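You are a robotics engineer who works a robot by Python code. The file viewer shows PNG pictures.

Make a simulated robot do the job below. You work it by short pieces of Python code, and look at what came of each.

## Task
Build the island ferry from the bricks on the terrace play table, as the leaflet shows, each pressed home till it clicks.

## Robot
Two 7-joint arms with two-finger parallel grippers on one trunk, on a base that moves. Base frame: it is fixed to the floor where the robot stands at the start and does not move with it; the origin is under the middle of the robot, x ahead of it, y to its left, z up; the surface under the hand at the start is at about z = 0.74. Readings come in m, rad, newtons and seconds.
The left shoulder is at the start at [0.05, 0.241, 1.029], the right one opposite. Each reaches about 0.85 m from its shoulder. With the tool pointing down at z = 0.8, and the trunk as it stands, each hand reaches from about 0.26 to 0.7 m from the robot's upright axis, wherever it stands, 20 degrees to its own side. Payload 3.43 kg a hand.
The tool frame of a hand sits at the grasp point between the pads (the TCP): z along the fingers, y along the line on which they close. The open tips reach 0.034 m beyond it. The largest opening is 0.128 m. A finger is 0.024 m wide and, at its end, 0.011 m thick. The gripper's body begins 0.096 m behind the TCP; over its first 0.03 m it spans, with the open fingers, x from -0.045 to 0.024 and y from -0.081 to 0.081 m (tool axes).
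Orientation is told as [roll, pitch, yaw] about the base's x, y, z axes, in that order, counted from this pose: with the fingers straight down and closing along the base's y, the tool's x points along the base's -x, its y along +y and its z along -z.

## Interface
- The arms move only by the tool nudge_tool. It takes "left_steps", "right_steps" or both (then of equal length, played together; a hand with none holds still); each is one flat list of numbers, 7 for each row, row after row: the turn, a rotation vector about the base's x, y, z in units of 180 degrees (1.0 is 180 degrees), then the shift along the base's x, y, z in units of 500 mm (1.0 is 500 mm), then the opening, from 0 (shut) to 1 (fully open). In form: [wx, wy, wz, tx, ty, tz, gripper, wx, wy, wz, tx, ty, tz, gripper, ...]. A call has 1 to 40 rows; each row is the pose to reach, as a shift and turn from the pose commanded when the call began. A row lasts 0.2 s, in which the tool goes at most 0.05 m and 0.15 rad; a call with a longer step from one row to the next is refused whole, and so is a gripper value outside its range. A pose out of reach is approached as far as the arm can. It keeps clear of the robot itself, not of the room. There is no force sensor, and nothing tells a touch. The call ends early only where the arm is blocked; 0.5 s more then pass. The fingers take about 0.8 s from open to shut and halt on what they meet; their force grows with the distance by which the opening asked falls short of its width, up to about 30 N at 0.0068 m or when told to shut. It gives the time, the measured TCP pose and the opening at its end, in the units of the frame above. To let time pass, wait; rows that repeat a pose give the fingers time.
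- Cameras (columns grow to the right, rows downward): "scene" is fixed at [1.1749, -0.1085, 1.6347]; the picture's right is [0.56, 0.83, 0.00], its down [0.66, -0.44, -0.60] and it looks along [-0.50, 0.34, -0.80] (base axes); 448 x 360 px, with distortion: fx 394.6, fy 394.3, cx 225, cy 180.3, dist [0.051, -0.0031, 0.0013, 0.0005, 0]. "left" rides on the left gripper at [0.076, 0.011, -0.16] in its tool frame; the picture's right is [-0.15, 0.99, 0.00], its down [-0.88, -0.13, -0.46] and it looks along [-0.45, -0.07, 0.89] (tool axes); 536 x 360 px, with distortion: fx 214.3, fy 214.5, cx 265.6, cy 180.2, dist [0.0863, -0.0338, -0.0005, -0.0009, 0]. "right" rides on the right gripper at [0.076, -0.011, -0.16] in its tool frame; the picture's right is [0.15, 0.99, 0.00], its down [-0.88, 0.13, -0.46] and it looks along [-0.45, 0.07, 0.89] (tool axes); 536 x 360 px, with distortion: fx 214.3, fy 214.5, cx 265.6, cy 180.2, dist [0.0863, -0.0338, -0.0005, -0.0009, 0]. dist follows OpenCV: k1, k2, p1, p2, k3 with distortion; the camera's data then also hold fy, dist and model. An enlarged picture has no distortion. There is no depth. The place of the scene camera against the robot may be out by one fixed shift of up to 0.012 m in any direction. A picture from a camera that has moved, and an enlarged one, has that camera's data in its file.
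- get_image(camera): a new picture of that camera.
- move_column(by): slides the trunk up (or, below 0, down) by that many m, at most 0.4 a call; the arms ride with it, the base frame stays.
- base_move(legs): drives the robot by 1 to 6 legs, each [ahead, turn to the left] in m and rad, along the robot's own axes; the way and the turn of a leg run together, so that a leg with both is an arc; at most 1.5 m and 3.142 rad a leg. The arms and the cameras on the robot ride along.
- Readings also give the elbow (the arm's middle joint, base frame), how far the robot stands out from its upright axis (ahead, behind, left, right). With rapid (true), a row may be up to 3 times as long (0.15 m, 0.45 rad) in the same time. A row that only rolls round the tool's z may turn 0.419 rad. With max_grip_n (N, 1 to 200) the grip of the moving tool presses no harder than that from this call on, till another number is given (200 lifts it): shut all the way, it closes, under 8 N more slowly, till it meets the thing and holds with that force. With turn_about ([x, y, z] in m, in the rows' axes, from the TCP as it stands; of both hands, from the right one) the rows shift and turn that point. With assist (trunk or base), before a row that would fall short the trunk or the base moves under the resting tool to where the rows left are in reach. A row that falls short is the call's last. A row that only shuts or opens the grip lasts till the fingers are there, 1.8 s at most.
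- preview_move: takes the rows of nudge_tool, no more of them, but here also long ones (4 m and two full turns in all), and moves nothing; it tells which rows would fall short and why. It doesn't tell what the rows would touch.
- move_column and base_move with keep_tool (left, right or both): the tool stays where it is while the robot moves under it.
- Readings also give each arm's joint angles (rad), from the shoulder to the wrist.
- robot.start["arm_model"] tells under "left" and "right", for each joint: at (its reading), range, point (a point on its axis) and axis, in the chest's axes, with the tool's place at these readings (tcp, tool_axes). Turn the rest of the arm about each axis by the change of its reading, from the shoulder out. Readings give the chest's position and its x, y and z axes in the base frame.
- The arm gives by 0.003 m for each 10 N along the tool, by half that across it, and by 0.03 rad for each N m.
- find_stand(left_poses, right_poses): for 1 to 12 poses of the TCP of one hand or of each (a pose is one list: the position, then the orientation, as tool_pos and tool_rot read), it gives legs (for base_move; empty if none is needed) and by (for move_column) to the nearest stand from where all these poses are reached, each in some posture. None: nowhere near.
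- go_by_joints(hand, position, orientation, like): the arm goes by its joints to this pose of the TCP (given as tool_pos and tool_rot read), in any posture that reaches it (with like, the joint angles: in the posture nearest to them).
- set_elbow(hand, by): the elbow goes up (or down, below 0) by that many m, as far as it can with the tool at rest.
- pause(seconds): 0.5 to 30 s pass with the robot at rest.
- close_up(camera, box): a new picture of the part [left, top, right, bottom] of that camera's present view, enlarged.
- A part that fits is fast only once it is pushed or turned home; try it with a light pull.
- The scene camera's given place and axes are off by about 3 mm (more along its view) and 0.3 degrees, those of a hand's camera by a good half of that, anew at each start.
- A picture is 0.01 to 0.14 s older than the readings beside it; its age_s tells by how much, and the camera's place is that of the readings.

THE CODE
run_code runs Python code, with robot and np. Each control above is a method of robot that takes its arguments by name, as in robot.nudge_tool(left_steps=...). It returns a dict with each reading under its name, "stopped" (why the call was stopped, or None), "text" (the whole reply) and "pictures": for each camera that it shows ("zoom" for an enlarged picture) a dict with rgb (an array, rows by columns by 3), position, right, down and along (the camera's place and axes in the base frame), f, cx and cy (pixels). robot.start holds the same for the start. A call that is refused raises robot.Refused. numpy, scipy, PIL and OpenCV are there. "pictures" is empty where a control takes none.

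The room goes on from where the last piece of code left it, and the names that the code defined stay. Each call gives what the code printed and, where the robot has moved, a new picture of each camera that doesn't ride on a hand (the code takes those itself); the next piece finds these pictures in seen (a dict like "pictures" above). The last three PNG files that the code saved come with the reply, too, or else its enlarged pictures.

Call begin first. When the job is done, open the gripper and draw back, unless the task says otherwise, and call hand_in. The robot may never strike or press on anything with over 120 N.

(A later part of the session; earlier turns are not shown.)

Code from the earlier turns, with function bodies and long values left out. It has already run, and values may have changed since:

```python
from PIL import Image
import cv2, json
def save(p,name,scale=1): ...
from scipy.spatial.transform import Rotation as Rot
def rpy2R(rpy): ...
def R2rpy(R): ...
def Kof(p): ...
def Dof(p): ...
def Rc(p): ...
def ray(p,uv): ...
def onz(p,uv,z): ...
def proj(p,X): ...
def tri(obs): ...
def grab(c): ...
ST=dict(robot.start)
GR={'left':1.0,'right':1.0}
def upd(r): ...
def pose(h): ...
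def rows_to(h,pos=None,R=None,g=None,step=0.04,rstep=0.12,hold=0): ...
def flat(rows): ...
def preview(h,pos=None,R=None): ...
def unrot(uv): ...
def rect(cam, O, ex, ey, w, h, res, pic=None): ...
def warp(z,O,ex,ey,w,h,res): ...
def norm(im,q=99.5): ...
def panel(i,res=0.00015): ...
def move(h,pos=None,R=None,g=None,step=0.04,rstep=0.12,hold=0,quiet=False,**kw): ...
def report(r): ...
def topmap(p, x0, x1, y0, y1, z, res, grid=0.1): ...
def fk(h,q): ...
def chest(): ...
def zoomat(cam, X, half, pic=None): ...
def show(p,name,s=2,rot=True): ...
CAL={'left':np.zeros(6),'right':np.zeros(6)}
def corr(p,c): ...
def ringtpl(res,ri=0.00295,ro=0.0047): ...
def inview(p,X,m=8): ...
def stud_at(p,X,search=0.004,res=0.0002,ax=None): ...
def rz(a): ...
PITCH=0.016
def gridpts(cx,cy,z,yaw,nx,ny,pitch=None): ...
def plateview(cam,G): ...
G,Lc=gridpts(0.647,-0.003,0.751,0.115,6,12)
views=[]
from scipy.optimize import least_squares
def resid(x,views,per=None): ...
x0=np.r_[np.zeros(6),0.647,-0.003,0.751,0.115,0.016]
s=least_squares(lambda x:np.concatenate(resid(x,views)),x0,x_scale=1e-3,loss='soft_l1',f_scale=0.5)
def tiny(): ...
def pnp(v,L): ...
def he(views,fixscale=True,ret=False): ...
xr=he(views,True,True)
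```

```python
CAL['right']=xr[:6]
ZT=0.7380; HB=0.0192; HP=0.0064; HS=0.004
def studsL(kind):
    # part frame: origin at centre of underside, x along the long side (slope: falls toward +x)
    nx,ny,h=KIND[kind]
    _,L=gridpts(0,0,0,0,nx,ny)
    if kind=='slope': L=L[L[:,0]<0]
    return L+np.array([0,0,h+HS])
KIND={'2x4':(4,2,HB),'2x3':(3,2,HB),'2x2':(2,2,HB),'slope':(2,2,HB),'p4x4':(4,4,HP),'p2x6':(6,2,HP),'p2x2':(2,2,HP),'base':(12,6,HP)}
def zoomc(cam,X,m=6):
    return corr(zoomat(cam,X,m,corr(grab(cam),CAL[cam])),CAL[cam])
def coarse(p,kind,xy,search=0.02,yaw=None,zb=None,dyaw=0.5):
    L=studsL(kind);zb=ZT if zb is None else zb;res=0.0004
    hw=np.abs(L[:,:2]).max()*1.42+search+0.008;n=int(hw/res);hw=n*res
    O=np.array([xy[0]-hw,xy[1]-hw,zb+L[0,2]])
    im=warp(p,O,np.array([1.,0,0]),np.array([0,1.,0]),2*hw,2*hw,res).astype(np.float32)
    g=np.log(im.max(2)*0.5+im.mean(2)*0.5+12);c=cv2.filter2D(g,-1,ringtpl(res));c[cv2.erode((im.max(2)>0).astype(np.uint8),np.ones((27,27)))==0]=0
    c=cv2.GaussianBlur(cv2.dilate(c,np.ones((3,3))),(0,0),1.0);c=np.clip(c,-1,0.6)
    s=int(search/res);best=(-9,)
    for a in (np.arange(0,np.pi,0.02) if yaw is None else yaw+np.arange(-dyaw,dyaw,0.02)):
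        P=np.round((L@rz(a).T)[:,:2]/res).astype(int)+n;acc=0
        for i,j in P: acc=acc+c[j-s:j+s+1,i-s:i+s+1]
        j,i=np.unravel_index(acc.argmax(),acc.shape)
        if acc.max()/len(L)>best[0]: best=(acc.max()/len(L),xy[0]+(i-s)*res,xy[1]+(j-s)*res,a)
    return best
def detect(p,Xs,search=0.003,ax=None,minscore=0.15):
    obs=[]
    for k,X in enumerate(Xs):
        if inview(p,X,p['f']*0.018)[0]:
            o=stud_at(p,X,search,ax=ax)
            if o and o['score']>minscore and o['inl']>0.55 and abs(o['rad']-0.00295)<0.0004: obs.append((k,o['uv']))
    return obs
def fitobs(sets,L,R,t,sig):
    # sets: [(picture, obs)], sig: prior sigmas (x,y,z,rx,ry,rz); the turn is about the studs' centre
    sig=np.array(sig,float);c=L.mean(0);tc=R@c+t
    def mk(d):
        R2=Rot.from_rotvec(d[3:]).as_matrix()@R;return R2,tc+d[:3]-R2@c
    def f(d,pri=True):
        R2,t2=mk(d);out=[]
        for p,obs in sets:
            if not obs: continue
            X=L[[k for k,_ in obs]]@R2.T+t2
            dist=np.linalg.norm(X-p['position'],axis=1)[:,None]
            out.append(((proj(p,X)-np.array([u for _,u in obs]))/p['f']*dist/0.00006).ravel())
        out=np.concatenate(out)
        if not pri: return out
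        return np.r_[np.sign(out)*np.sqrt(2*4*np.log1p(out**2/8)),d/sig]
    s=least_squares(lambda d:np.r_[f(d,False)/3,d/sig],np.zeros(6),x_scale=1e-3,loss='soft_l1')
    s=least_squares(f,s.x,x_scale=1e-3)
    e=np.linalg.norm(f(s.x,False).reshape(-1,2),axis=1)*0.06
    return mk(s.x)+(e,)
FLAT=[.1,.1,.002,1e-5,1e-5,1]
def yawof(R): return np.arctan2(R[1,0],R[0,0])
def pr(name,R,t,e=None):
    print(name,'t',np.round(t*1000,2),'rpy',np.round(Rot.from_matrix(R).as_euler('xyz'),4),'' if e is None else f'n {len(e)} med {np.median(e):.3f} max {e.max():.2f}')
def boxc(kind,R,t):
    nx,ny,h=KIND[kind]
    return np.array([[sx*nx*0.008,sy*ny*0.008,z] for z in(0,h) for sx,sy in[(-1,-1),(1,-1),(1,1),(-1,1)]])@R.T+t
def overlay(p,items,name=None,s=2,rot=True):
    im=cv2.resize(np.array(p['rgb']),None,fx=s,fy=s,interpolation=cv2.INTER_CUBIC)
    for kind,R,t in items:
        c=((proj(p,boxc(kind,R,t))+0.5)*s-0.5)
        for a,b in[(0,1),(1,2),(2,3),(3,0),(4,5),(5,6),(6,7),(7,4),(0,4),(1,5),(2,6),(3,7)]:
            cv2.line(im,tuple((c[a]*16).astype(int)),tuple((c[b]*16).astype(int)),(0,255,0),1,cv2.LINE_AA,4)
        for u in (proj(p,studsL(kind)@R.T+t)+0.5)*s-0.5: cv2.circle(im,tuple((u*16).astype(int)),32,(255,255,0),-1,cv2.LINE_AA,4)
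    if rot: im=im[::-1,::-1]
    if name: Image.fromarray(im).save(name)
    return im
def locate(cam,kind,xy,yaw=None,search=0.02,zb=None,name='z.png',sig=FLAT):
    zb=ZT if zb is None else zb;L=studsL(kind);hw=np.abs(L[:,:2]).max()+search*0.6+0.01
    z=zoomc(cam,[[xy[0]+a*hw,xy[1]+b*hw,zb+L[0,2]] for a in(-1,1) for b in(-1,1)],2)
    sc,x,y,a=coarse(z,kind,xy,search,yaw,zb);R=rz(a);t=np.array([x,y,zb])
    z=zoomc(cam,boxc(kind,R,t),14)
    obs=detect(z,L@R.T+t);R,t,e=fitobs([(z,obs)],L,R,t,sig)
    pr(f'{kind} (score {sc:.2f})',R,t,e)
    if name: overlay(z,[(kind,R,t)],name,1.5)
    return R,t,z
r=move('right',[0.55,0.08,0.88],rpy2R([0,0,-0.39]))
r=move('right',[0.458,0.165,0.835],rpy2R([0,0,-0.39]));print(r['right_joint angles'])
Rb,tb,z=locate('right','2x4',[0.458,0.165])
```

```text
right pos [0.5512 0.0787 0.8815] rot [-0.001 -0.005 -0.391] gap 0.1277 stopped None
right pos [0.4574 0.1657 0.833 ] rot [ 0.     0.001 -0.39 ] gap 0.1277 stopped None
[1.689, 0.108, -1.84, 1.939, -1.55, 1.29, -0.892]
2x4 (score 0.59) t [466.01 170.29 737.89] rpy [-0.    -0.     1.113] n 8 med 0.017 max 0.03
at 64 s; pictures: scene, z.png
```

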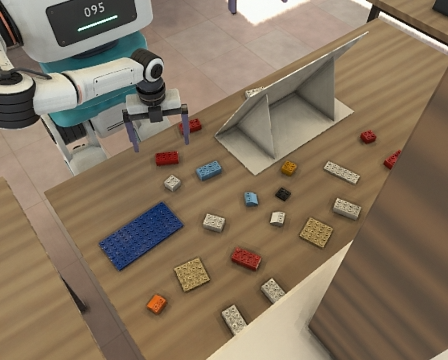

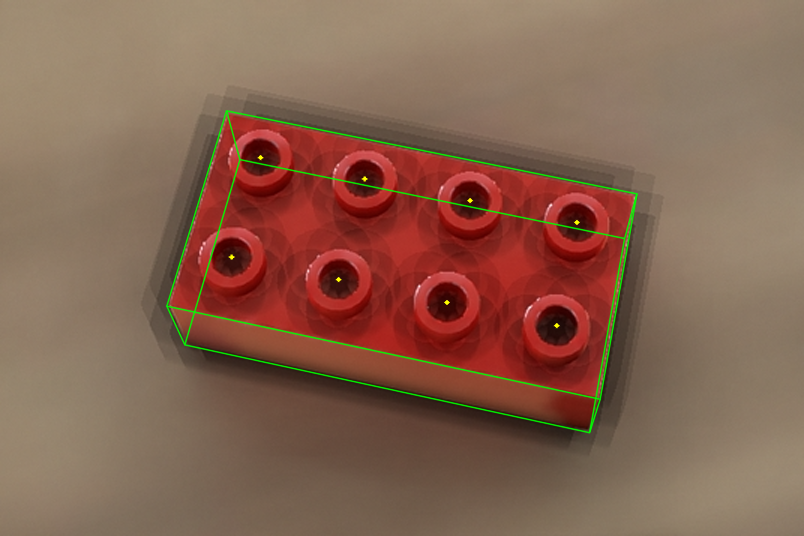

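```python
TIP=0.034
def near(a,ref,per=np.pi): return a+per*np.round((ref-a)/per)
def toolyaw(h): return ST[h+'_tool_rot'][2]
ty=near(yawof(Rb)+np.pi/2,toolyaw('right'));print(ty)
r=move('right',[tb[0],tb[1],0.805],rpy2R([0,0,ty]),g=0.68,hold=1)
Rb,tb,z=locate('right','2x4',tb[:2],yawof(Rb),0.005,name=None)
ty=near(yawof(Rb)+np.pi/2,toolyaw('right'))
r=move('right',[tb[0],tb[1],tb[2]+0.008+TIP],rpy2R([0,0,ty]),step=0.015,hold=1)
Rb,tb,z=locate('right','2x4',tb[:2],yawof(Rb),0.005,name=None)
def inhand(h,R,t):
    p,Rt=pose(h);return Rt.T@R,Rt.T@(t-p)
Rh,th=inhand('right',Rb,tb);pr('in hand',Rh,th)
z=zoomc('right',boxc('2x4',Rb,tb),35);overlay(z,[('2x4',Rb,tb)],'z.png',1.5);
```

```text
-0.4578192516108035
right pos [0.466  0.1696 0.8051] rot [ 0.001  0.005 -0.454] gap 0.0875 stopped None
2x4 (score 0.60) t [465.51 170.96 737.  ] rpy [-0.     -0.      1.1114] n 8 med 0.025 max 0.03
right pos [0.4654 0.1723 0.7801] rot [ 0.002  0.001 -0.463] gap 0.0875 stopped None
2x4 (score 0.60) t [466.89 169.84 738.32] rpy [-0.      0.      1.1114] n 8 med 0.035 max 0.06
in hand t [-2.47 -1.62 41.78] rpy [ 3.1406 -0.002   1.5672]
at 66 s; pictures: scene, z.png
```

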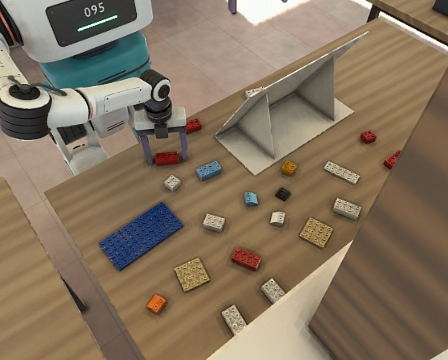

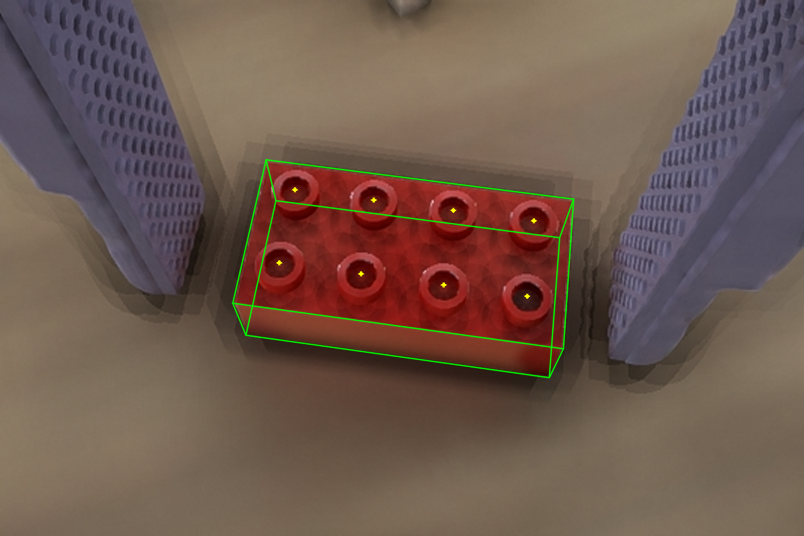

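```python
r=robot.get_image(camera='right');print(r.keys())
def camintool(p,P,R): return R.T@Rc(p),R.T@(np.array(p['position'])-P)
A=[camintool(v['z'],*v['pose']) for v in views]
print(np.array([a[1] for a in A])*1000)
CIT={'right':(Rot.from_matrix([a[0] for a in A]).mean().as_matrix(),np.median([a[1] for a in A],0))}
def citc(h):
    R,t=CIT[h];c=CAL[h];return R@Rot.from_rotvec(c[:3]).as_matrix(),t+R@c[3:]
def toolof(h,z):
    R,t=citc(h);Rt=Rc(z)@R.T;return np.array(z['position'])-Rt@t,Rt
def inhand(h,z,R,t):
    p,Rt=toolof(h,z);return Rt.T@R,Rt.T@(t-p)
def delta(h,d=(0,0,0),w=(0,0,0),g=None,n=1,hold=1,quiet=True,**kw):
    g_=GR[h] if g is None else g;d=np.array(d,float);w=np.array(w,float)
    n=int(max(n,np.ceil(np.linalg.norm(d)/0.04),np.ceil(np.linalg.norm(w)/0.12)))
    rows=[list(w*(i/n)/np.pi)+list(d*(i/n)/0.5)+[g_] for i in range(1,n+1)];rows+=[rows[-1]]*hold
    r=upd(robot.nudge_tool(**{h+'_steps':flat(rows)},**kw));GR[h]=g_;r['short']=report(r)
    if not quiet or r['stopped'] or r['short']: print(h,'pos',np.array(r[h+'_tool_pos']),'rot',np.array(r[h+'_tool_rot']),'gap',r[h+'_finger_gap'],'stopped',r['stopped'])
    return r
def meas(h,kind,R,t,sig=FLAT,m=14,search=0.003):
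    L=studsL(kind);z=zoomc(h,boxc(kind,R,t),m)
    obs=detect(z,L@R.T+t,search);R,t,e=fitobs([(z,obs)],L,R,t,sig)
    return R,t,e,z
def relw():
    global Rb,tb
    Rb,tb,e,z=meas('right','2x4',Rb,tb);p,Rt=toolof('right',z);return (p-tb)*1000,R2rpy(Rt),p
print(relw())
for d in [[0.001,0,0],[0.001,0,0],[0,-0.001,0],[0,-0.001,0],[-0.0005,0,0],[0,0.0005,0],[0,0,0.001],[0,0,-0.001]]:
    delta('right',d);print(np.array(d)*1000,*relw())
tiny()
```

```text
dict_keys(['stopped', 'text', 'taken', 'pictures'])
[[  76.0259  -10.3368 -158.7719]
 [  75.4296  -11.0024 -158.4684]
 [  75.4442  -10.5059 -160.4059]
 [  75.0189  -10.7643 -159.633 ]
 [  76.254   -11.7966 -158.9121]
 [  76.1145  -10.5924 -159.8855]
 [  74.8673  -11.0141 -160.1322]
 [  75.953   -12.1093 -159.573 ]
 [  76.3714  -11.0095 -158.5699]
 [  77.7042   -9.8596 -160.5593]
 [  76.5868   -9.4731 -159.9263]
 [  73.9507  -11.8892 -159.5488]]
(array([ 0.8462,  1.3658, 41.4781]), array([ 0.001 , -0.0021, -0.4641]), array([0.4677, 0.1712, 0.7799]))
[1. 0. 0.] [ 2.2512  1.5615 41.6986] [ 0.0043 -0.002  -0.4596] [0.4691 0.1721 0.7789]
[1. 0. 0.] [ 2.8857  1.1193 41.6741] [ 0.0014 -0.0018 -0.4606] [0.4695 0.1722 0.7793]
[ 0. -1.  0.] [ 3.1021  1.0886 41.6915] [ 0.0015 -0.002  -0.4611] [0.4696 0.1722 0.7793]
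[ 0. -1.  0.] [ 2.9892 -0.7531 41.7538] [ 0.002  -0.0008 -0.4617] [0.4686 0.1705 0.7799]
[-0.5  0.   0. ] [ 2.4876 -0.4277 41.8184] [ 0.0016 -0.0024 -0.4634] [0.4674 0.1703 0.7809]
[0.  0.5 0. ] [ 2.1737 -0.234  41.7713] [ 0.0017 -0.0014 -0.463 ] [0.4671 0.1704 0.7808]
[0. 0. 1.] [ 2.0101 -0.1084 42.6791] [ 0.0017 -0.0019 -0.4624] [0.4688 0.1703 0.7817]
[ 0.  0. -1.] [ 2.1672 -0.2815 41.8215] [ 0.0006 -0.0006 -0.4619] [0.468  0.1692 0.7792]
at 70 s; pictures: scene, t.png
```

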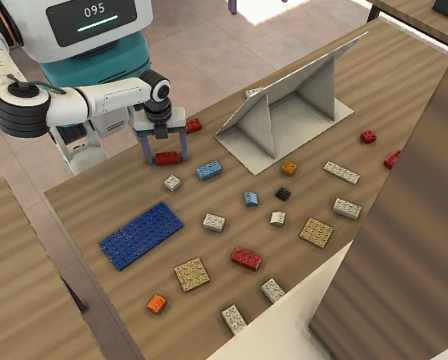

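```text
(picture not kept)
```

```python
CIT['right']=(CIT['right'][0],np.array([0.076,-0.011,-0.1597]))
rel,rp,_=relw()
delta('right',(np.array([0,0,42])-rel)/1000,[0,0,near(yawof(Rb)+np.pi/2,rp[2])-rp[2]]);print(*relw())
r=delta('right',g=0.0,hold=0,quiet=False)
Rb,tb,e,z=meas('right','2x4',Rb,tb);Rh,th=inhand('right',z,Rb,tb);pr('closed',Rh,th,e)
r=delta('right',[0,0,0.05],n=3,quiet=False)
def held(h,kind,Rh,th,sig=[.002,.002,.002,.05,.05,.05],m=14):
    p=corr(grab(h),CAL[h]);P,Rt=toolof(h,p)
    L=studsL(kind);c=proj(p,boxc(kind,Rt@Rh,Rt@th+P))
    z=zoombox(h,c,m);P,Rt=toolof(h,z);R,t=Rt@Rh,Rt@th+P
    obs=detect(z,L@R.T+t,0.003,ax=(R[:,0],R[:,1]));R,t,e=fitobs([(z,obs)],L,R,t,sig)
    return inhand(h,z,R,t)+(e,z,R,t)
def zoombox(cam,c,m):
    box=[max(0,c[:,0].min()-m),max(0,c[:,1].min()-m),min(536,c[:,0].max()+m),min(360,c[:,1].max()+m)]
    return corr(robot.close_up(camera=cam,box=[float(round(b)) for b in box])['pictures']['zoom'],CAL[cam])
Rh2,th2,e,z,R_,t_=held('right','2x4',Rh,th);pr('lifted',Rh2,th2,e)
overlay(z,[('2x4',R_,t_)],'z.png',1.5);
```

```text
[-0.3581  0.3946 41.6508] [ 0.001  -0.0009 -0.454 ] [0.4651 0.1706 0.7796]
right pos [0.4651 0.1699 0.7805] rot [ 0.002 -0.002 -0.454] gap 0.0624 stopped None
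closed t [-0.66 -0.01 41.68] rpy [-3.1407 -0.0009  1.5749] n 8 med 0.054 max 0.08
right pos [0.4646 0.1696 0.8306] rot [ 0.003 -0.001 -0.451] gap 0.0624 stopped None
lifted t [-1.14 -0.09 41.89] rpy [ 3.1265 -0.0052  1.5762] n 8 med 0.019 max 0.04
at 73 s; pictures: scene, z.png
```

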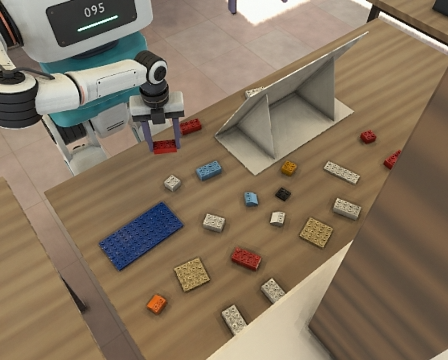

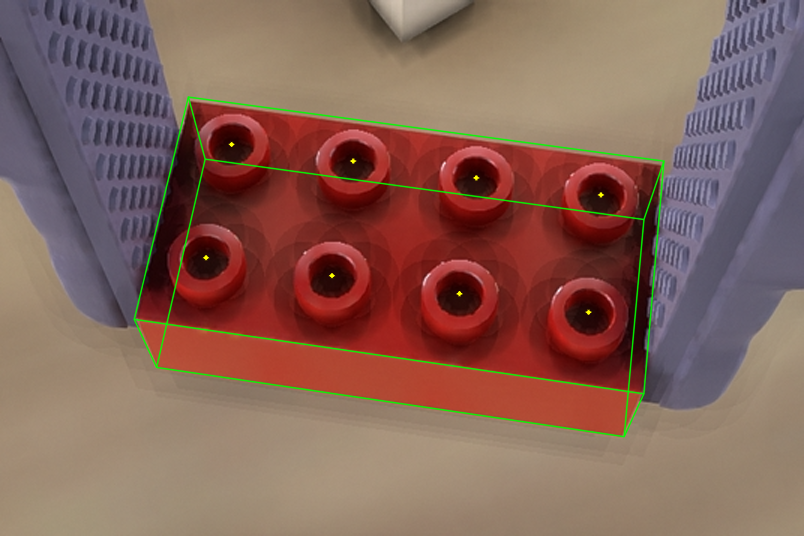

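```python
def P_(kind,u,v,z,yaw=0.): return dict(kind=kind,R=rz(yaw),t=np.array([(u-6)*PITCH,(v-3)*PITCH,z]))
Z1=HP;Z2=Z1+HB;Z3=Z2+HB;Z4=Z3+HP;Z5=Z4+HB;Z6=Z5+HP;Z7=Z6+HB
h2=np.pi/2
PLAN={'base':P_('base',6,3,0),
'r1':P_('2x4',2,3,Z1,h2),'r2':P_('2x4',4,3,Z1,h2),'r3':P_('2x4',6,3,Z1,h2),'r4':P_('2x4',8,3,Z1,h2),'r5':P_('2x2',10,3,Z1),
'w1':P_('2x4',3,2,Z2),'w2':P_('2x4',3,4,Z2),'w3':P_('2x4',7,2,Z2),'w4':P_('2x4',7,4,Z2),'w5':P_('2x3',10.5,3,Z2),
't1':P_('p4x4',3,3,Z3),'t2':P_('p4x4',7,3,Z3),'ws':P_('slope',10,3,Z3),
'os':P_('slope',2,3,Z4,np.pi),'lb':P_('2x4',5,3,Z4),'w6':P_('2x2',8,3,Z4),
'wp':P_('p2x6',6,3,Z5),'am':P_('2x2',4,3,Z6),'ls':P_('slope',8,3,Z6),'bk':P_('p2x2',4,3,Z7)}
BUILT=['base']
RP=rz(0.1076+h2);TP=np.array([0.6462,-0.0026,ZT])
def pbox(kind,R,t,extra=0.0):
    nx,ny,h=KIND[kind];return (R,t,np.array([-nx*.008,-ny*.008,0]),np.array([nx*.008,ny*.008,h+extra]))
def hits(o,X,box):
    R,t,lo,hi=box;a=(o-t)@R;b=(X-t)@R;d=a-b
    with np.errstate(divide='ignore',invalid='ignore'):
        t1=(lo-b)/d;t2=(hi-b)/d
    tn=np.minimum(t1,t2).max(1);tf=np.maximum(t1,t2).min(1)
    return (tn<tf)&(tf>0)&(tn<1)
def handboxes(h,z):
    P,Rt=toolof(h,z);g=ST[h+'_finger_gap']/2
    return [(Rt,P,np.array([-.013,g,-.1]),np.array([.013,g+.016,TIP])),(Rt,P,np.array([-.013,-g-.016,-.1]),np.array([.013,-g,TIP])),(Rt,P,np.array([-.045,-.085,-.12]),np.array([.024,.085,-.094]))]
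def model_studs(h,z,boxes=(),names=None):
    bx=[pbox(PLAN[n]['kind'],RP@PLAN[n]['R'],RP@PLAN[n]['t']+TP,HS*0.6) for n in BUILT]+list(boxes)+handboxes(h,z)
    L=np.vstack([studsL(PLAN[n]['kind'])@PLAN[n]['R'].T+PLAN[n]['t'] for n in (names or BUILT)])
    X=L@RP.T+TP;ok=np.ones(len(L),bool)
    for d in [(0,0),(1,0),(-1,0),(0,1),(0,-1)]:
        Y=X+np.array([d[0],d[1],0])*0.0042
        for b in bx: ok&=~hits(np.array(z['position']),Y,b)
    return L[ok]
PSIG=[.1,.1,.003,.002,.002,1]
def see_model(h,boxes=(),search=0.003,around=None,rad=0.075,names=None):
    global RP,TP
    p=corr(grab(h),CAL[h]);L=model_studs(h,p,boxes,names)
    if around is not None: L=L[np.linalg.norm(L[:,:2]-around[:2],axis=1)<rad]
    L=L[inview(p,L@RP.T+TP,5)]
    z=zoombox(h,proj(p,L@RP.T+TP),9)
    obs=detect(z,L@RP.T+TP,search);assert len(obs)>=5,len(obs)
    R,t,e=fitobs([(z,obs)],L,rz(yawof(RP)),TP,PSIG)
    RP,TP=R,t
    return z,e,len(L)
def modelitems(names=None): return [(PLAN[n]['kind'],RP@PLAN[n]['R'],RP@PLAN[n]['t']+TP) for n in (names or BUILT)]
def relerr(name,R,t):
    T=PLAN[name];d=RP.T@(t-TP)-T['t'];Rr=RP.T@R
    per={'slope':2*np.pi,'2x2':h2,'p2x2':h2,'p4x4':h2}.get(T['kind'],np.pi)
    ty=near(yawof(T['R']),yawof(Rr),per)
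    w=Rot.from_matrix(Rr@rz(ty).T).as_rotvec()
    return d,w
HOLD={'kind':'2x4','R':Rh,'t':th,'Rfree':Rh2,'tfree':th2}
def look(h,name,search=0.003,verbose=True,remeasure=True):
    k=HOLD['kind']
    p=corr(grab(h),CAL[h]);P,Rt=toolof(h,p)
    z,e,n=see_model(h,[pbox(k,Rt@HOLD['R'],Rt@HOLD['t']+P,HS)],search,PLAN[name]['t'])
    Rh_,th_,e2=HOLD['R'],HOLD['t'],[0]
    if remeasure: Rh_,th_,e2,z2,_,_=held(h,k,HOLD['R'],HOLD['t'],sig=[.002,.002,HOLD.get('sz',.001),.001,.001,.02])
    P,Rt=toolof(h,z);R,t=Rt@Rh_,Rt@th_+P
    d,w=relerr(name,R,t)
    tz=(RP.T@(P-TP))[2]-TIP-PLAN[name]['t'][2]
    if verbose: print(f'{name} d(mm)',np.round(d*1000,2),'w(mrad)',np.round(w*1000,1),f'tips {tz*1000:.2f} | model n {len(e)}/{n} med {np.median(e):.2f} | held n {len(e2)} med {np.median(e2):.2f} inhand',np.round(th_*1000,2))
    return dict(d=d,w=w,z=z,R=R,t=t,tips=tz,P=P,Rt=Rt,th=th_,Rh=Rh_)
def toolpose_for(name,height,ref_yaw):
    T=PLAN[name];per={'slope':2*np.pi,'2x2':h2,'p2x2':h2,'p4x4':h2}.get(T['kind'],np.pi)
    best=None
    for k in range(4):
        R=rz(yawof(RP))@rz(k*per)@T['R'];Rt=R@HOLD['R'].T
        dy=abs(near(R2rpy(Rt)[2],ref_yaw,2*np.pi)-ref_yaw)
        if best is None or dy<best[0]-1e-6: best=(dy,Rt)
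    Rt=best[1]
    return RP@T['t']+TP+[0,0,height]-Rt@HOLD['t'],Rt
r=delta('right',[0,0,0.03])
P,Rt=toolpose_for('r1',0.05,-1.46);print(P,R2rpy(Rt))
r=move('right',P,Rt)
o=look('right','r1',0.005)
P,Rt=toolpose_for('r1',0.02,-1.46);r=move('right',P,Rt,step=0.02,hold=1)
o=look('right','r1')
overlay(o['z'],modelitems()+[('2x4',o['R'],o['t'])],'z.png',1.5);
```

```text
[ 0.653  -0.0655  0.8361] [ 0.0008 -0.0009 -1.4591]
right pos [ 0.6558 -0.0641  0.8363] rot [-0.001  0.    -1.464] gap 0.0624 stopped None
r1 d(mm) [ 1.36 -2.56 50.1 ] w(mrad) [ 2.  -0.9 -4.3] tips 57.78 | model n 26/26 med 0.03 | held n 8 med 0.05 inhand [-0.64 -0.02 41.68]
right pos [ 0.652  -0.0644  0.8063] rot [-0.001 -0.002 -1.452] gap 0.0624 stopped None
r1 d(mm) [ 0.9   0.46 19.22] w(mrad) [1.8 2.2 6.7] tips 26.84 | model n 20/20 med 0.04 | held n 8 med 0.05 inhand [-0.61 -0.02 41.63]
at 77 s; pictures: scene, z.png
```

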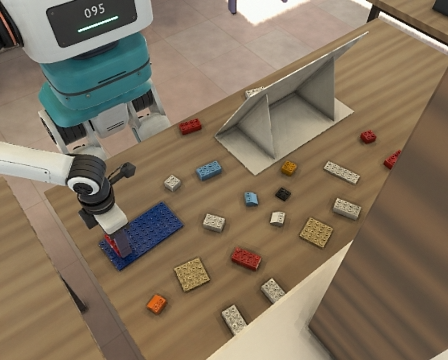

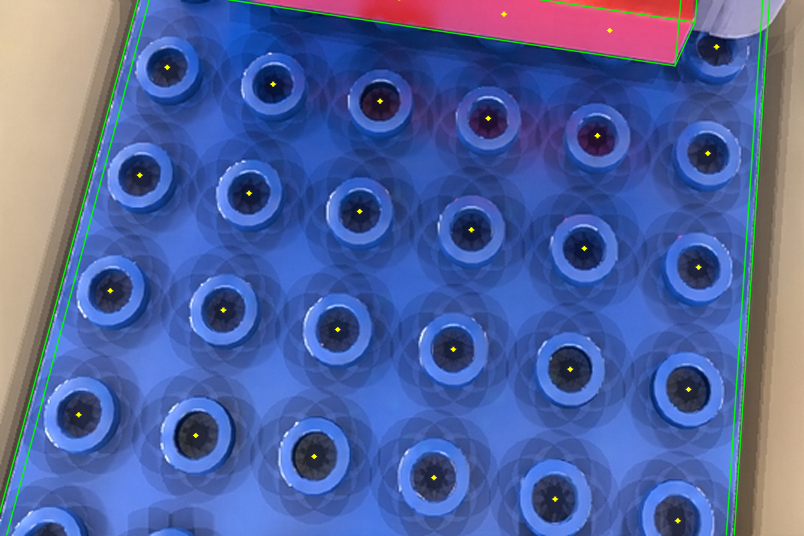

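```python
def align(h,name,height,tol=0.0003,wtol=0.005,n=5,verbose=True,**kw):
    for i in range(n+1):
        o=look(h,name,verbose=False,**kw)
        ez=o['d'][2]-height
        good=np.abs(o['d'][:2]).max()<tol and abs(ez)<0.0007 and abs(o['w'][2])<wtol and np.abs(o['w'][:2]).max()<0.008
        if good or i==n: break
        w=-RP@o['w'];w[np.abs(w)<0.002]=0
        d=-RP@np.r_[o['d'][:2],ez]
        d=d-np.cross(w,o['t']-o['P'])
        delta(h,d*(1 if i<2 else 0.8),w*(1 if i<2 else 0.8))
    if verbose: print('aligned' if good else 'NOT aligned',i,name,'d',np.round(o['d']*1000,2),'w',np.round(o['w']*1000,1),'inhand',np.round(o['th']*1000,2))
    o['good']=good
    return o
o=align('right','r1',0.008)
for i in range(6):
    r=delta('right',[0,0,-0.0015]);o=look('right','r1')
z=zoomc('right',boxc('2x4',o['R'],o['t']),22);show(z,'z.png',1.5)
```

```text
NOT aligned 5 r1 d [0.33 0.4  8.69] w [-0.4  2.  -1.6] inhand [-0.63 -0.02 41.66]
r1 d(mm) [0.22 0.25 6.69] w(mrad) [ 0.1 -0.1 -1.6] tips 14.36 | model n 20/20 med 0.06 | held n 8 med 0.05 inhand [-0.64 -0.03 41.67]
r1 d(mm) [0.21 0.18 5.66] w(mrad) [ 0.2  2.  -1.3] tips 13.32 | model n 20/20 med 0.05 | held n 8 med 0.04 inhand [-0.63 -0.02 41.67]
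r1 d(mm) [0.19 0.18 3.69] w(mrad) [ 0.5  2.6 -1.4] tips 11.36 | model n 20/20 med 0.04 | held n 8 med 0.04 inhand [-0.63 -0.02 41.67]
r1 d(mm) [-0.25 -0.02  3.32] w(mrad) [-0.5  2.7 -0.4] tips 10.99 | model n 20/20 med 0.05 | held n 8 med 0.04 inhand [-0.63 -0.02 41.67]
r1 d(mm) [-0.25 -0.02  3.14] w(mrad) [-1.   1.7 -0.5] tips 10.81 | model n 20/20 med 0.05 | held n 8 med 0.04 inhand [-0.64 -0.03 41.67]
r1 d(mm) [-0.26 -0.02  2.97] w(mrad) [-1.5  2.4 -0.5] tips 10.68 | model n 20/20 med 0.05 | held n 8 med 0.04 inhand [-0.65 -0.03 41.71]
at 83 s; pictures: scene, z.png
```

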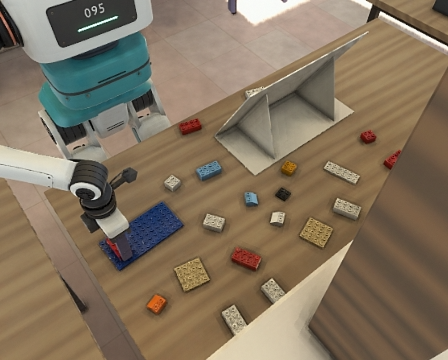

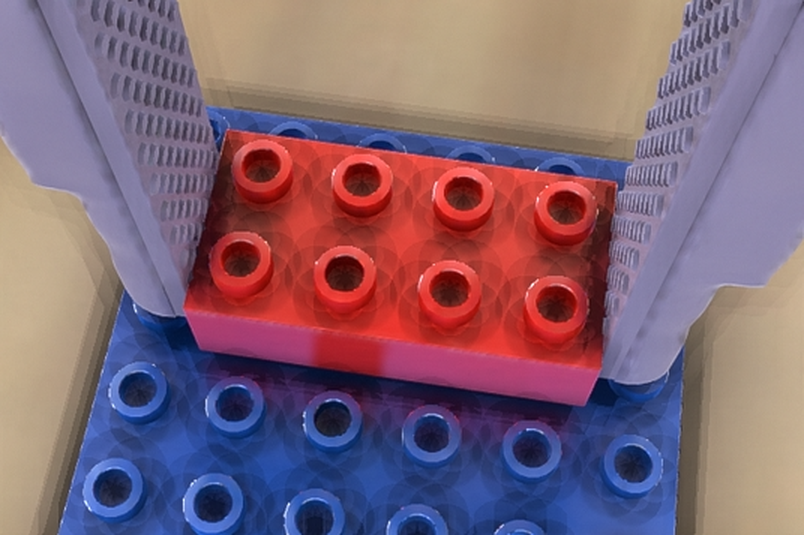

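```python
over=0.0038
for i in range(8):
    r=delta('right',[0,0,-0.0015]);over+=0.0015;print(round(over/0.0003),'N',end=' ');o=look('right','r1')
    if o['d'][2]<0.0007 or r['stopped'] or o['tips']<0.005: break
z=zoomc('right',boxc('2x4',o['R'],o['t']),22);show(z,'z.png',1.5)
```

```text
18 N r1 d(mm) [-0.25 -0.03  2.9 ] w(mrad) [-1.   3.  -0.6] tips 10.59 | model n 20/20 med 0.04 | held n 8 med 0.04 inhand [-0.65 -0.03 41.69]
23 N r1 d(mm) [-0.23 -0.03  2.83] w(mrad) [-1.8  2.7 -0.5] tips 10.47 | model n 20/20 med 0.05 | held n 8 med 0.04 inhand [-0.63 -0.04 41.64]
28 N r1 d(mm) [-0.21 -0.02  2.77] w(mrad) [-1.7  3.7 -0.5] tips 10.41 | model n 20/20 med 0.06 | held n 8 med 0.04 inhand [-0.62 -0.03 41.64]
33 N r1 d(mm) [-0.23 -0.04  2.7 ] w(mrad) [-2.7  3.6 -0.4] tips 10.36 | model n 20/20 med 0.05 | held n 8 med 0.04 inhand [-0.63 -0.03 41.66]
38 N r1 d(mm) [-0.23 -0.04  2.52] w(mrad) [-3.3  3.8 -0.6] tips 10.15 | model n 20/20 med 0.05 | held n 8 med 0.04 inhand [-0.62 -0.04 41.63]
43 N r1 d(mm) [-0.24 -0.03 -0.2 ] w(mrad) [-1.1  2.5 -0.4] tips 7.43 | model n 20/20 med 0.04 | held n 8 med 0.04 inhand [-0.63 -0.04 41.63]
at 86 s; pictures: scene, z.png
```

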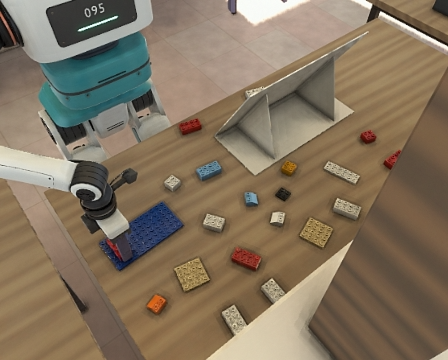

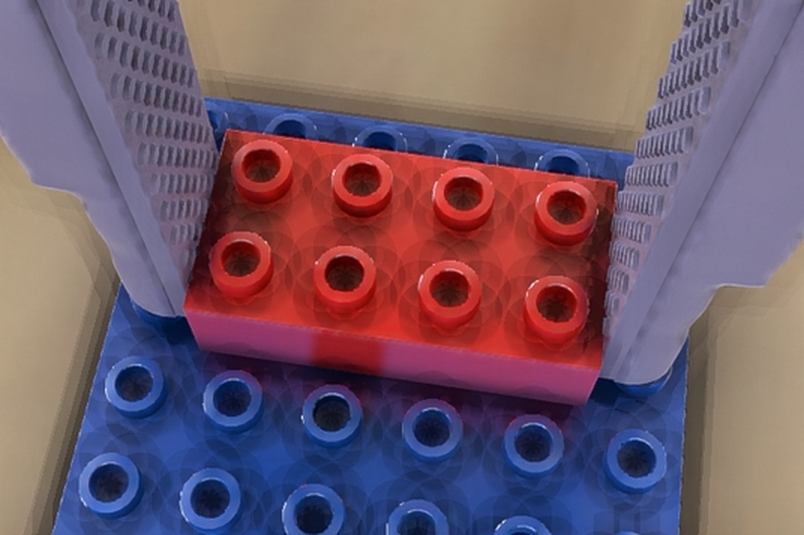

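```python
z0=ST['right_tool_pos'][2]
for dz in [0.006,0.002,0.002,0.002]:
    r=delta('right',[0,0,dz]);print(ST['right_tool_pos'],end=' ');o=look('right','r1')
r=delta('right',[0,0,-0.003]);print(ST['right_tool_pos'],end=' ');o=look('right','r1')
r=delta('right',g=0.66,hold=0,quiet=False)
r=delta('right',[0,0,0.03],n=2)
def check(h,name,name_png=None):
    T=PLAN[name];k=T['kind']
    R,t=RP@T['R'],RP@T['t']+TP
    z,e,n=see_model(h,[pbox(k,R,t,HS)],0.004,T['t'],names=[b for b in BUILT if b!=name])
    R,t=RP@T['R'],RP@T['t']+TP
    R,t,e2,z2=meas(h,k,R,t,sig=[.01,.01,.01,.03,.03,.1],m=20)
    d,w=relerr(name,R,t)
    print('check',name,'d',np.round(d*1000,2),'w',np.round(w*1000,1),f'model n {len(e)} med {np.median(e):.2f}; part n {len(e2)} med {np.median(e2):.2f}','plate',np.round(TP*1000,1),round(yawof(RP),4))
    if name_png: overlay(z2,[(k,RP@T['R'],RP@T['t']+TP)],name_png,1.3)
    return d,w,R,t
check('right','r1','z.png');
```

```text
[0.6526, -0.0661, 0.7856] r1 d(mm) [-0.23 -0.03 -0.2 ] w(mrad) [-0.9  2.6 -0.7] tips 7.46 | model n 20/20 med 0.04 | held n 8 med 0.04 inhand [-0.64 -0.02 41.67]
[0.6527, -0.0661, 0.7856] r1 d(mm) [-0.21 -0.04 -0.17] w(mrad) [-0.8  2.6 -0.5] tips 7.47 | model n 20/20 med 0.05 | held n 8 med 0.04 inhand [-0.63 -0.02 41.64]
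[0.6516, -0.0665, 0.7867] r1 d(mm) [-0.25 -0.05 -0.25] w(mrad) [-2.3  1.8 -0. ] tips 7.41 | model n 20/20 med 0.05 | held n 8 med 0.04 inhand [-0.64 -0.02 41.66]
[0.6516, -0.0665, 0.7889] r1 d(mm) [-0.24 -0.04 -0.2 ] w(mrad) [-0.1  2.2 -0.2] tips 7.46 | model n 20/20 med 0.03 | held n 8 med 0.04 inhand [-0.64 -0.02 41.66]
[0.6529, -0.0669, 0.7858] r1 d(mm) [-0.22 -0.03 -0.16] w(mrad) [-0.9  3.  -0.2] tips 7.49 | model n 20/20 med 0.03 | held n 8 med 0.04 inhand [-0.64 -0.02 41.65]
right pos [ 0.653  -0.067   0.7859] rot [ 0.001 -0.001 -1.459] gap 0.0849 stopped None
check r1 d [-0.1  -0.05 -0.04] w [-1.9  2.5 -0.2] model n 23 med 0.06; part n 8 med 0.01 plate [646.3  -3.6 738. ] 1.6776
at 90 s; pictures: scene, z.png
```

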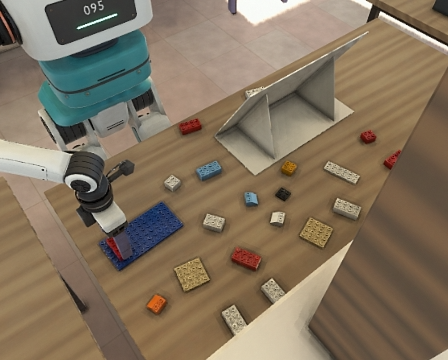

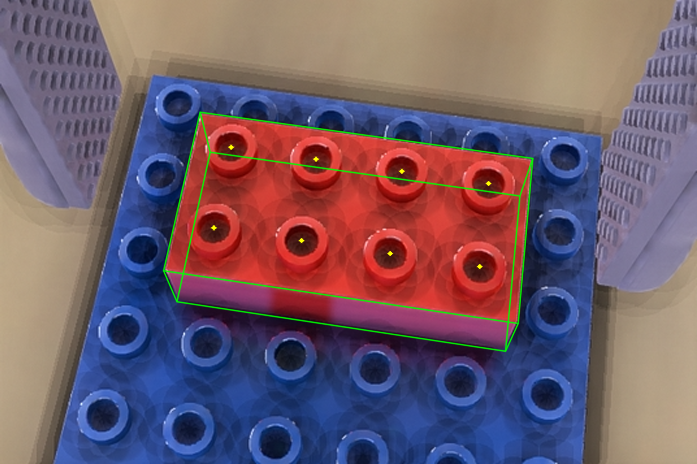

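```python
BUILT.append('r1')
class Halt(Exception): pass
def must(r):
    if r['stopped'] or r.get('short'): raise Halt('move fell short or was stopped')
    return r
def gopen(w): return float(min(1.0,w/0.128))
def pick_approach(h,kind,xy,axis,ref_yaw,tiph=0.008,yaw=None,off=(0,0),margin=0.022,search=0.02,png='z.png'):
    # axis: 'x' closes along the part's long axis, 'y' across it; off: grasp point in the part's frame
    R,t,z=locate(h,kind,xy,yaw,search,name=None)
    nx,ny,_=KIND[kind];wd=(nx if axis=='x' else ny)*PITCH
    per=h2 if (nx==ny and kind!='slope') else np.pi
    def tyaw(R,ref): return near(yawof(R)+(h2 if axis=='x' else 0),ref,per)
    ty=tyaw(R,ref_yaw);o3=np.r_[off,0]
    zt=max(ZT+KIND[kind][2]+HS+0.012+TIP,0.80)
    must(move(h,np.r_[(t+R@o3)[:2],max(zt,ST[h+'_tool_pos'][2]-0.02)],rpy2R([0,0,ty]),g=gopen(wd+margin),quiet=True))
    for hh in [zt-ZT-TIP,tiph+0.004,tiph,tiph]:
        R,t,e,z=meas(h,kind,R,t,search=0.004);P,Rt=toolof(h,z)
        tgt=t+R@o3+[0,0,hh+TIP];Rg=rpy2R([0,0,tyaw(R,ty)])
        w=Rot.from_matrix(Rg@Rt.T).as_rotvec();w[np.abs(w)<0.003]=0
        must(delta(h,tgt-P,w,n=int(np.ceil(np.linalg.norm(tgt-P)/0.015))))
    R,t,e,z=meas(h,kind,R,t,m=25);Rh,th=inhand(h,z,R,t);pr('before closing',Rh,th,e)
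    if png: overlay(z,[(kind,R,t)],png,1.0)
    return R,t
def pick_close(h,kind,R,t,lift=0.06,png='z.png',**kw):
    r=delta(h,g=0.0,hold=0,**kw);print('gap',r[h+'_finger_gap'])
    R,t,e,z=meas(h,kind,R,t,search=0.004);Rh,th=inhand(h,z,R,t);pr('closed',Rh,th,e)
    Rf0,tf0,_,_,_,_=held(h,kind,Rh,th)
    must(delta(h,[0,0,lift],n=4))
    Rf,tf,e,z,R_,t_=held(h,kind,Rh,th,m=20)
    print('change on lifting: mm',np.round((tf-tf0)*1000,2),'mrad',np.round(Rot.from_matrix(Rf@Rf0.T).as_rotvec()*1000,1),'gap',ST[h+'_finger_gap'])
    HOLD.clear();HOLD.update(kind=kind,R=Rh,t=th)
    if png: overlay(z,[(kind,R_,t_)],png,1.0)
    return R,t
BIAS=0.0002
def align(h,name,height,off=(0,0),tol=0.00035,wtol=0.005,n=6,verbose=True,**kw):
    for i in range(n+1):
        o=look(h,name,verbose=False,**kw)
        ez=o['d'][2]-height
        tocam=RP.T@o['Rt'][:,0]
        exy=o['d'][:2]+BIAS*tocam[:2]-np.array(off)
        good=np.abs(exy).max()<tol and abs(ez)<0.001 and abs(o['w'][2])<wtol and np.abs(o['w'][:2]).max()<0.008
        if good or i==n: break
        w=-RP@o['w'];w[np.abs(w)<0.003]=0
        d=-RP@np.r_[exy,ez if abs(ez)>0.0007 else 0]
        d=d-np.cross(w,o['t']-o['P'])
        must(delta(h,d*(1 if i<1 else 0.7),w*(1 if i<1 else 0.7),n=int(np.ceil(np.linalg.norm(d)/0.01))))
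    if verbose: print('aligned' if good else 'NOT aligned',i,name,'d',np.round(o['d']*1000,2),'w',np.round(o['w']*1000,1),'inhand',np.round(o['th']*1000,2))
    o['good']=good;o['exy']=exy
    return o
def press(h,name,o,fmax=60,step=0.002,mintips=0.0048,**kw):
    d0=o['d'][2];cmd=0;log=[]
    first=max(0,d0-0.0045)
    if first>0.0005: must(delta(h,[0,0,-first]));cmd+=first;o=look(h,name,**kw)
    while True:
        r=delta(h,[0,0,-step]);cmd+=step
        o=look(h,name,verbose=False,**kw);over=cmd-(d0-o['d'][2])+(HOLD['t'][2]-o['th'][2]);F=over/0.0003
        log.append(f"{F:.0f}N:{o['d'][2]*1000:.2f}({o['d'][0]*1000:.1f},{o['d'][1]*1000:.1f})")
        if o['d'][2]<0.0007 or r['stopped'] or F>fmax or o['tips']<mintips or np.abs(o['w'][:2]).max()>0.04: break
    print(' '.join(log));print('end w',np.round(o['w']*1000,1),'tips',round(o['tips']*1000,2),'inhand',np.round(o['th']*1000,2))
    o['over']=over;o['home']=o['d'][2]<0.0007
    return o
def release(h,o,margin=0.016,up=0.03):
    delta(h,[0,0,max(0,o['over']-0.0007)])
    delta(h,g=gopen(ST[h+'_finger_gap']+margin),hold=0)
    must(delta(h,[0,0,up],n=3))
must(delta('right',[0,0,0.05]))
preview('right',[0.39,0.29,0.835],rpy2R([0,0,-0.05]))
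preview('right',[0.39,0.29,0.78],rpy2R([0,0,-0.05]))
tiny()
```

```text
every row is in reach
every row is in reach
at 91 s; pictures: scene, t.png
```

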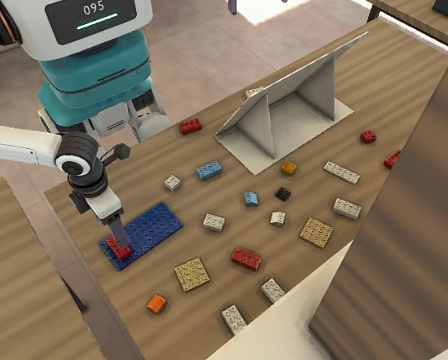

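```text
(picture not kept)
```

```python
must(move('right',[0.50,0.12,0.86],rpy2R([0,0,-0.3])))
must(move('right',[0.40,0.285,0.835],rpy2R([0,0,-0.05])));print(ST['right_joint angles'],ST['right_elbow'])
Rb,tb=pick_approach('right','2x4',[0.392,0.29],'x',-0.05)
```

```text
right pos [0.4994 0.1186 0.8588] rot [-0.006  0.001 -0.304] gap 0.0849 stopped None
right pos [0.3987 0.2859 0.8351] rot [ 0.001 -0.004 -0.042] gap 0.0849 stopped None
[1.628, -0.311, -1.782, 1.628, -1.531, 1.34, -1.124] [0.4952, 0.0072, 1.1413]
2x4 (score 0.60) t [394.01 291.78 738.29] rpy [-0.     -0.      1.3963] n 8 med 0.019 max 0.03
  !! right hand out of reach, approached as far as the arm can: row 1 (row 1: the arm would meet the robot's body; short by 0.008 m and 0.0 rad)
right pos [0.3935 0.2921 0.805 ] rot [ 0.004  0.004 -0.175] gap 0.0866 stopped None
Traceback (most recent call last):
  File "code33", line 4, in <module>
    Rb,tb=pick_approach('right','2x4',[0.392,0.29],'x',-0.05)
          ~~~~~~~~~~~~~^^^^^^^^^^^^^^^^^^^^^^^^^^^^^^^^^^^^^^
  File "code32", line 21, in pick_approach
    must(delta(h,tgt-P,w,n=int(np.ceil(np.linalg.norm(tgt-P)/0.015))))
    ~~~~^^^^^^^^^^^^^^^^^^^^^^^^^^^^^^^^^^^^^^^^^^^^^^^^^^^^^^^^^^^^^^
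  File "code32", line 5, in must
    if r['stopped'] or r.get('short'): raise Halt('move fell short or was stopped')
                                       ^^^^^^^^^^^^^^^^^^^^^^^^^^^^^^^^^^^^^^^^^^^^
Halt: move fell short or was stopped
at 97 s; pictures: scene, 370_zoom.png, 373_zoom.png, 376_zoom.png
```

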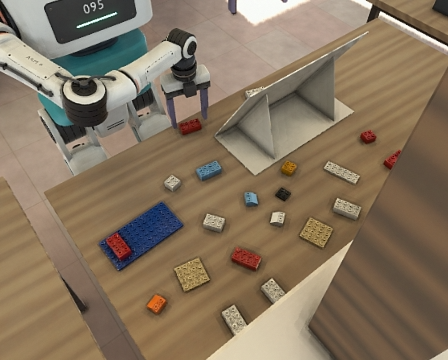

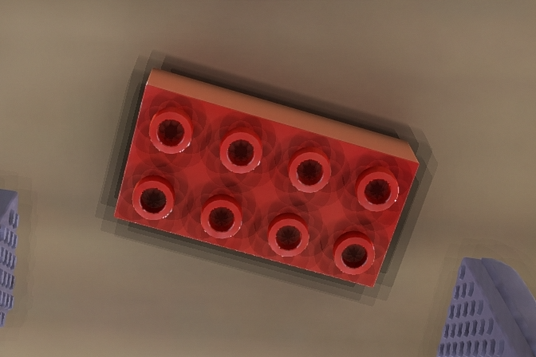

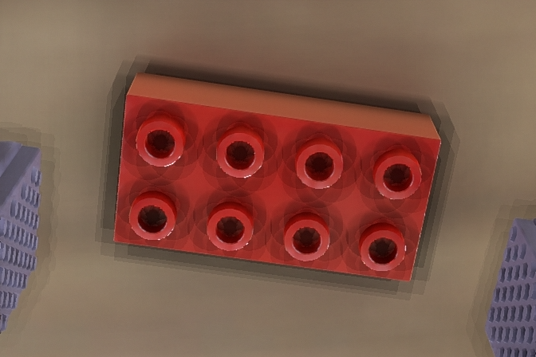

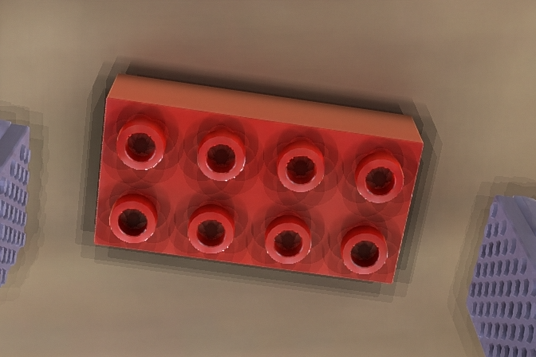

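```python
tiny()
must(delta('right',[0,0,0.02]))
r=upd(robot.base_move(legs=[[-0.04,0]],keep_tool='right'));report(r);print(r['robot x, y, heading'],r['right_tool_pos'])
Rb,tb=pick_approach('right','2x4',[0.394,0.292],'x',-0.17,yaw=1.396)
```

```text
[0.1064, 0.1207, 0.047] [0.3911, 0.2931, 0.8267]
2x4 (score 0.60) t [393.95 293.09 738.51] rpy [-0.      0.      1.3983] n 8 med 0.020 max 0.03
before closing t [ 0.45 -0.37 42.34] rpy [-3.1364  0.0062  1.5719] n 8 med 0.033 max 0.05
at 103 s; pictures: scene, t.png, z.png
```

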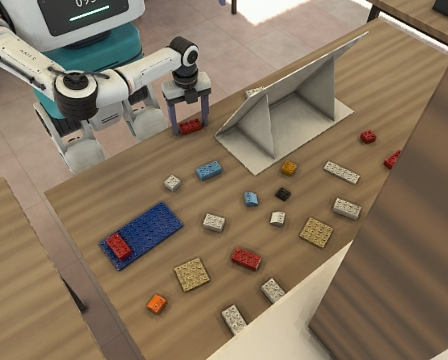

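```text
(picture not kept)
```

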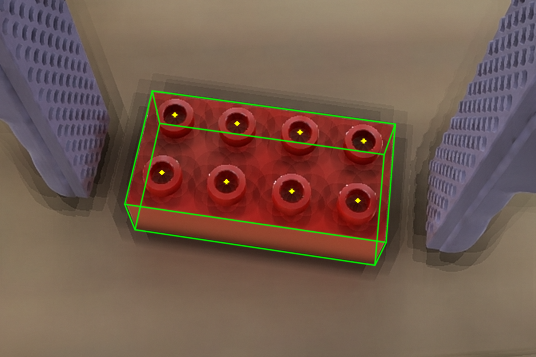

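```python
pick_close('right','2x4',Rb,tb,png=None)
must(move('right',[0.52,0.13,0.86],rpy2R([0,0,-0.7]),quiet=True))
def carry(h,name,ref_yaw,off=(0,0),height=0.035,high=0.06):
    P,Rt=toolpose_for(name,high,ref_yaw);P=P+RP@np.r_[off,0]
    must(move(h,P,Rt,quiet=True))
    o=look(h,name,0.006)
    o=align(h,name,height,off,tol=0.0008,n=2)
    return o
o=carry('right','r2',-1.46,off=(0.002,0),height=0.028)
o=align('right','r2',0.008,off=(0.002,0),tol=0.0008,n=2)
o=align('right','r2',0.007,off=(0.0002,0))
z=zoomc('right',boxc('2x4',o['R'],o['t']),25);overlay(z,modelitems(),'z.png',1.2);
```

```text
gap 0.0625
closed t [ 0.23  0.05 42.59] rpy [-3.1361  0.0058  1.5724] n 8 med 0.060 max 0.08
change on lifting: mm [-0.12  0.06  0.2 ] mrad [-1.6 -2.  -0.2] gap 0.0625
r2 d(mm) [ 0.56 -0.59 58.4 ] w(mrad) [8.7 3.1 2.5] tips 66.97 | model n 26/26 med 0.04 | held n 8 med 0.05 inhand [ 0.28  0.05 42.57]
aligned 2 r2 d [ 1.28 -0.25 27.8 ] w [ 1.5 -4.1  2.8] inhand [ 0.29  0.05 42.57]
aligned 1 r2 d [2.13 0.67 8.25] w [ 1.8 -1.3  2.3] inhand [ 0.27  0.05 42.61]
NOT aligned 6 r2 d [-0.47  0.23  6.93] w [ 2.9 -2.   2.2] inhand [ 0.28  0.05 42.6 ]
at 115 s; pictures: scene, z.png
```

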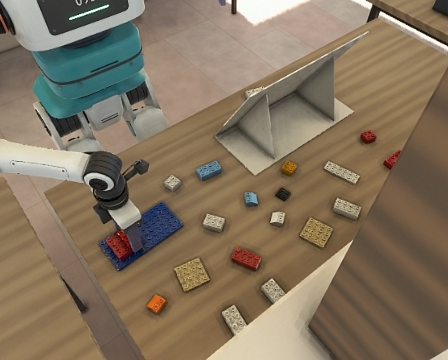

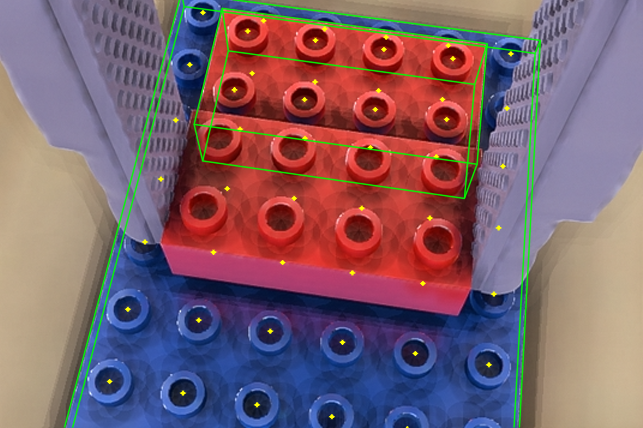

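```python
o=press('right','r2',o)
if o['home']:
    release('right',o);check('right','r2','z.png');BUILT.append('r2')
else: tiny()
```

```text
r2 d(mm) [ 0.49 -0.25  4.35] w(mrad) [ 1.8 -1.5  3.1] tips 12.96 | model n 28/28 med 0.04 | held n 8 med 0.05 inhand [ 0.27  0.05 42.61]
3N:3.33(-0.2,-0.0) 9N:3.08(-0.2,-0.1) 15N:2.92(-0.2,-0.1) 21N:2.86(-0.2,-0.1) 28N:2.76(-0.2,-0.1) 34N:2.58(-0.2,-0.1) 39N:2.30(-0.2,-0.1) 38N:-0.26(-0.2,-0.1)
end w [ 1.5 -2.1 -1. ] tips 8.22 inhand [ 0.29  0.01 42.48]
check r2 d [-0.12 -0.1  -0.09] w [ 0.9  1.9 -0.2] model n 35 med 0.06; part n 8 med 0.02 plate [645.6  -2.3 736.8] 1.6793
at 122 s; pictures: scene, z.png
```

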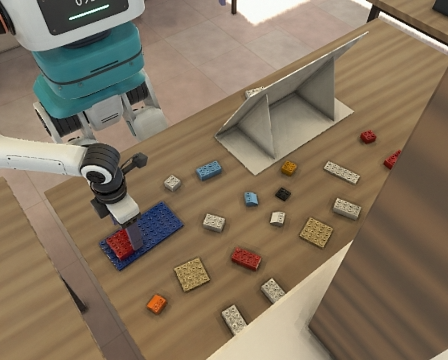

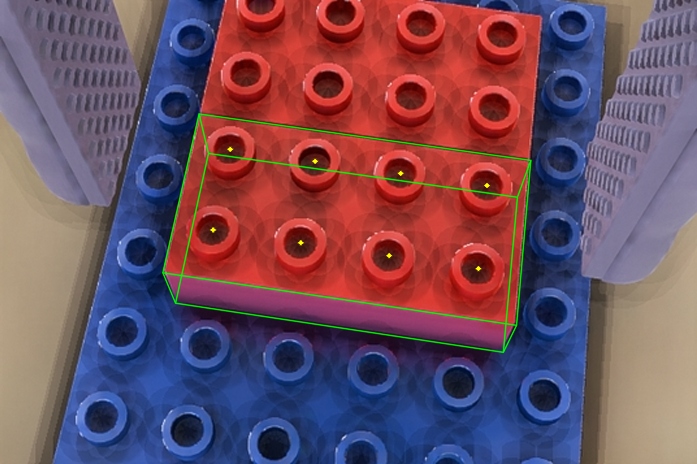

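```python
must(move('right',[0.60,-0.08,0.95],rpy2R([0,0,-1.0]),quiet=True))
must(move('right',[0.47,-0.13,1.06],rpy2R([0,0,-0.3])))
r=upd(robot.move_column(by=1.2-ST['chest position'][2]));report(r)
print(r['chest position'],r['left_tool_pos'],r['right_tool_pos'],r['stands out'])
r=upd(robot.base_move(legs=[[-0.08,0],[0,1.583],[0.41,0],[0,-2.18]]));report(r)
print(r['robot x, y, heading'],r['left_tool_pos'],r['right_tool_pos'],r['stopped'])
p=grab('left');show(p,'left.png',1.5)
```

```text
right pos [ 0.4705 -0.1304  1.0608] rot [-0.006  0.005 -0.298] gap 0.0786 stopped None
[0.1096, 0.1206, 1.203] [0.393, 0.4931, 1.2051] [0.4708, -0.1301, 1.1362] [0.397, 0.28, 0.54, 0.569]
[0.0007, 0.5216, -0.515] [0.4373, 0.6893, 1.2069] [0.1695, 0.1211, 1.136] None
at 139 s; pictures: scene, left.png
```

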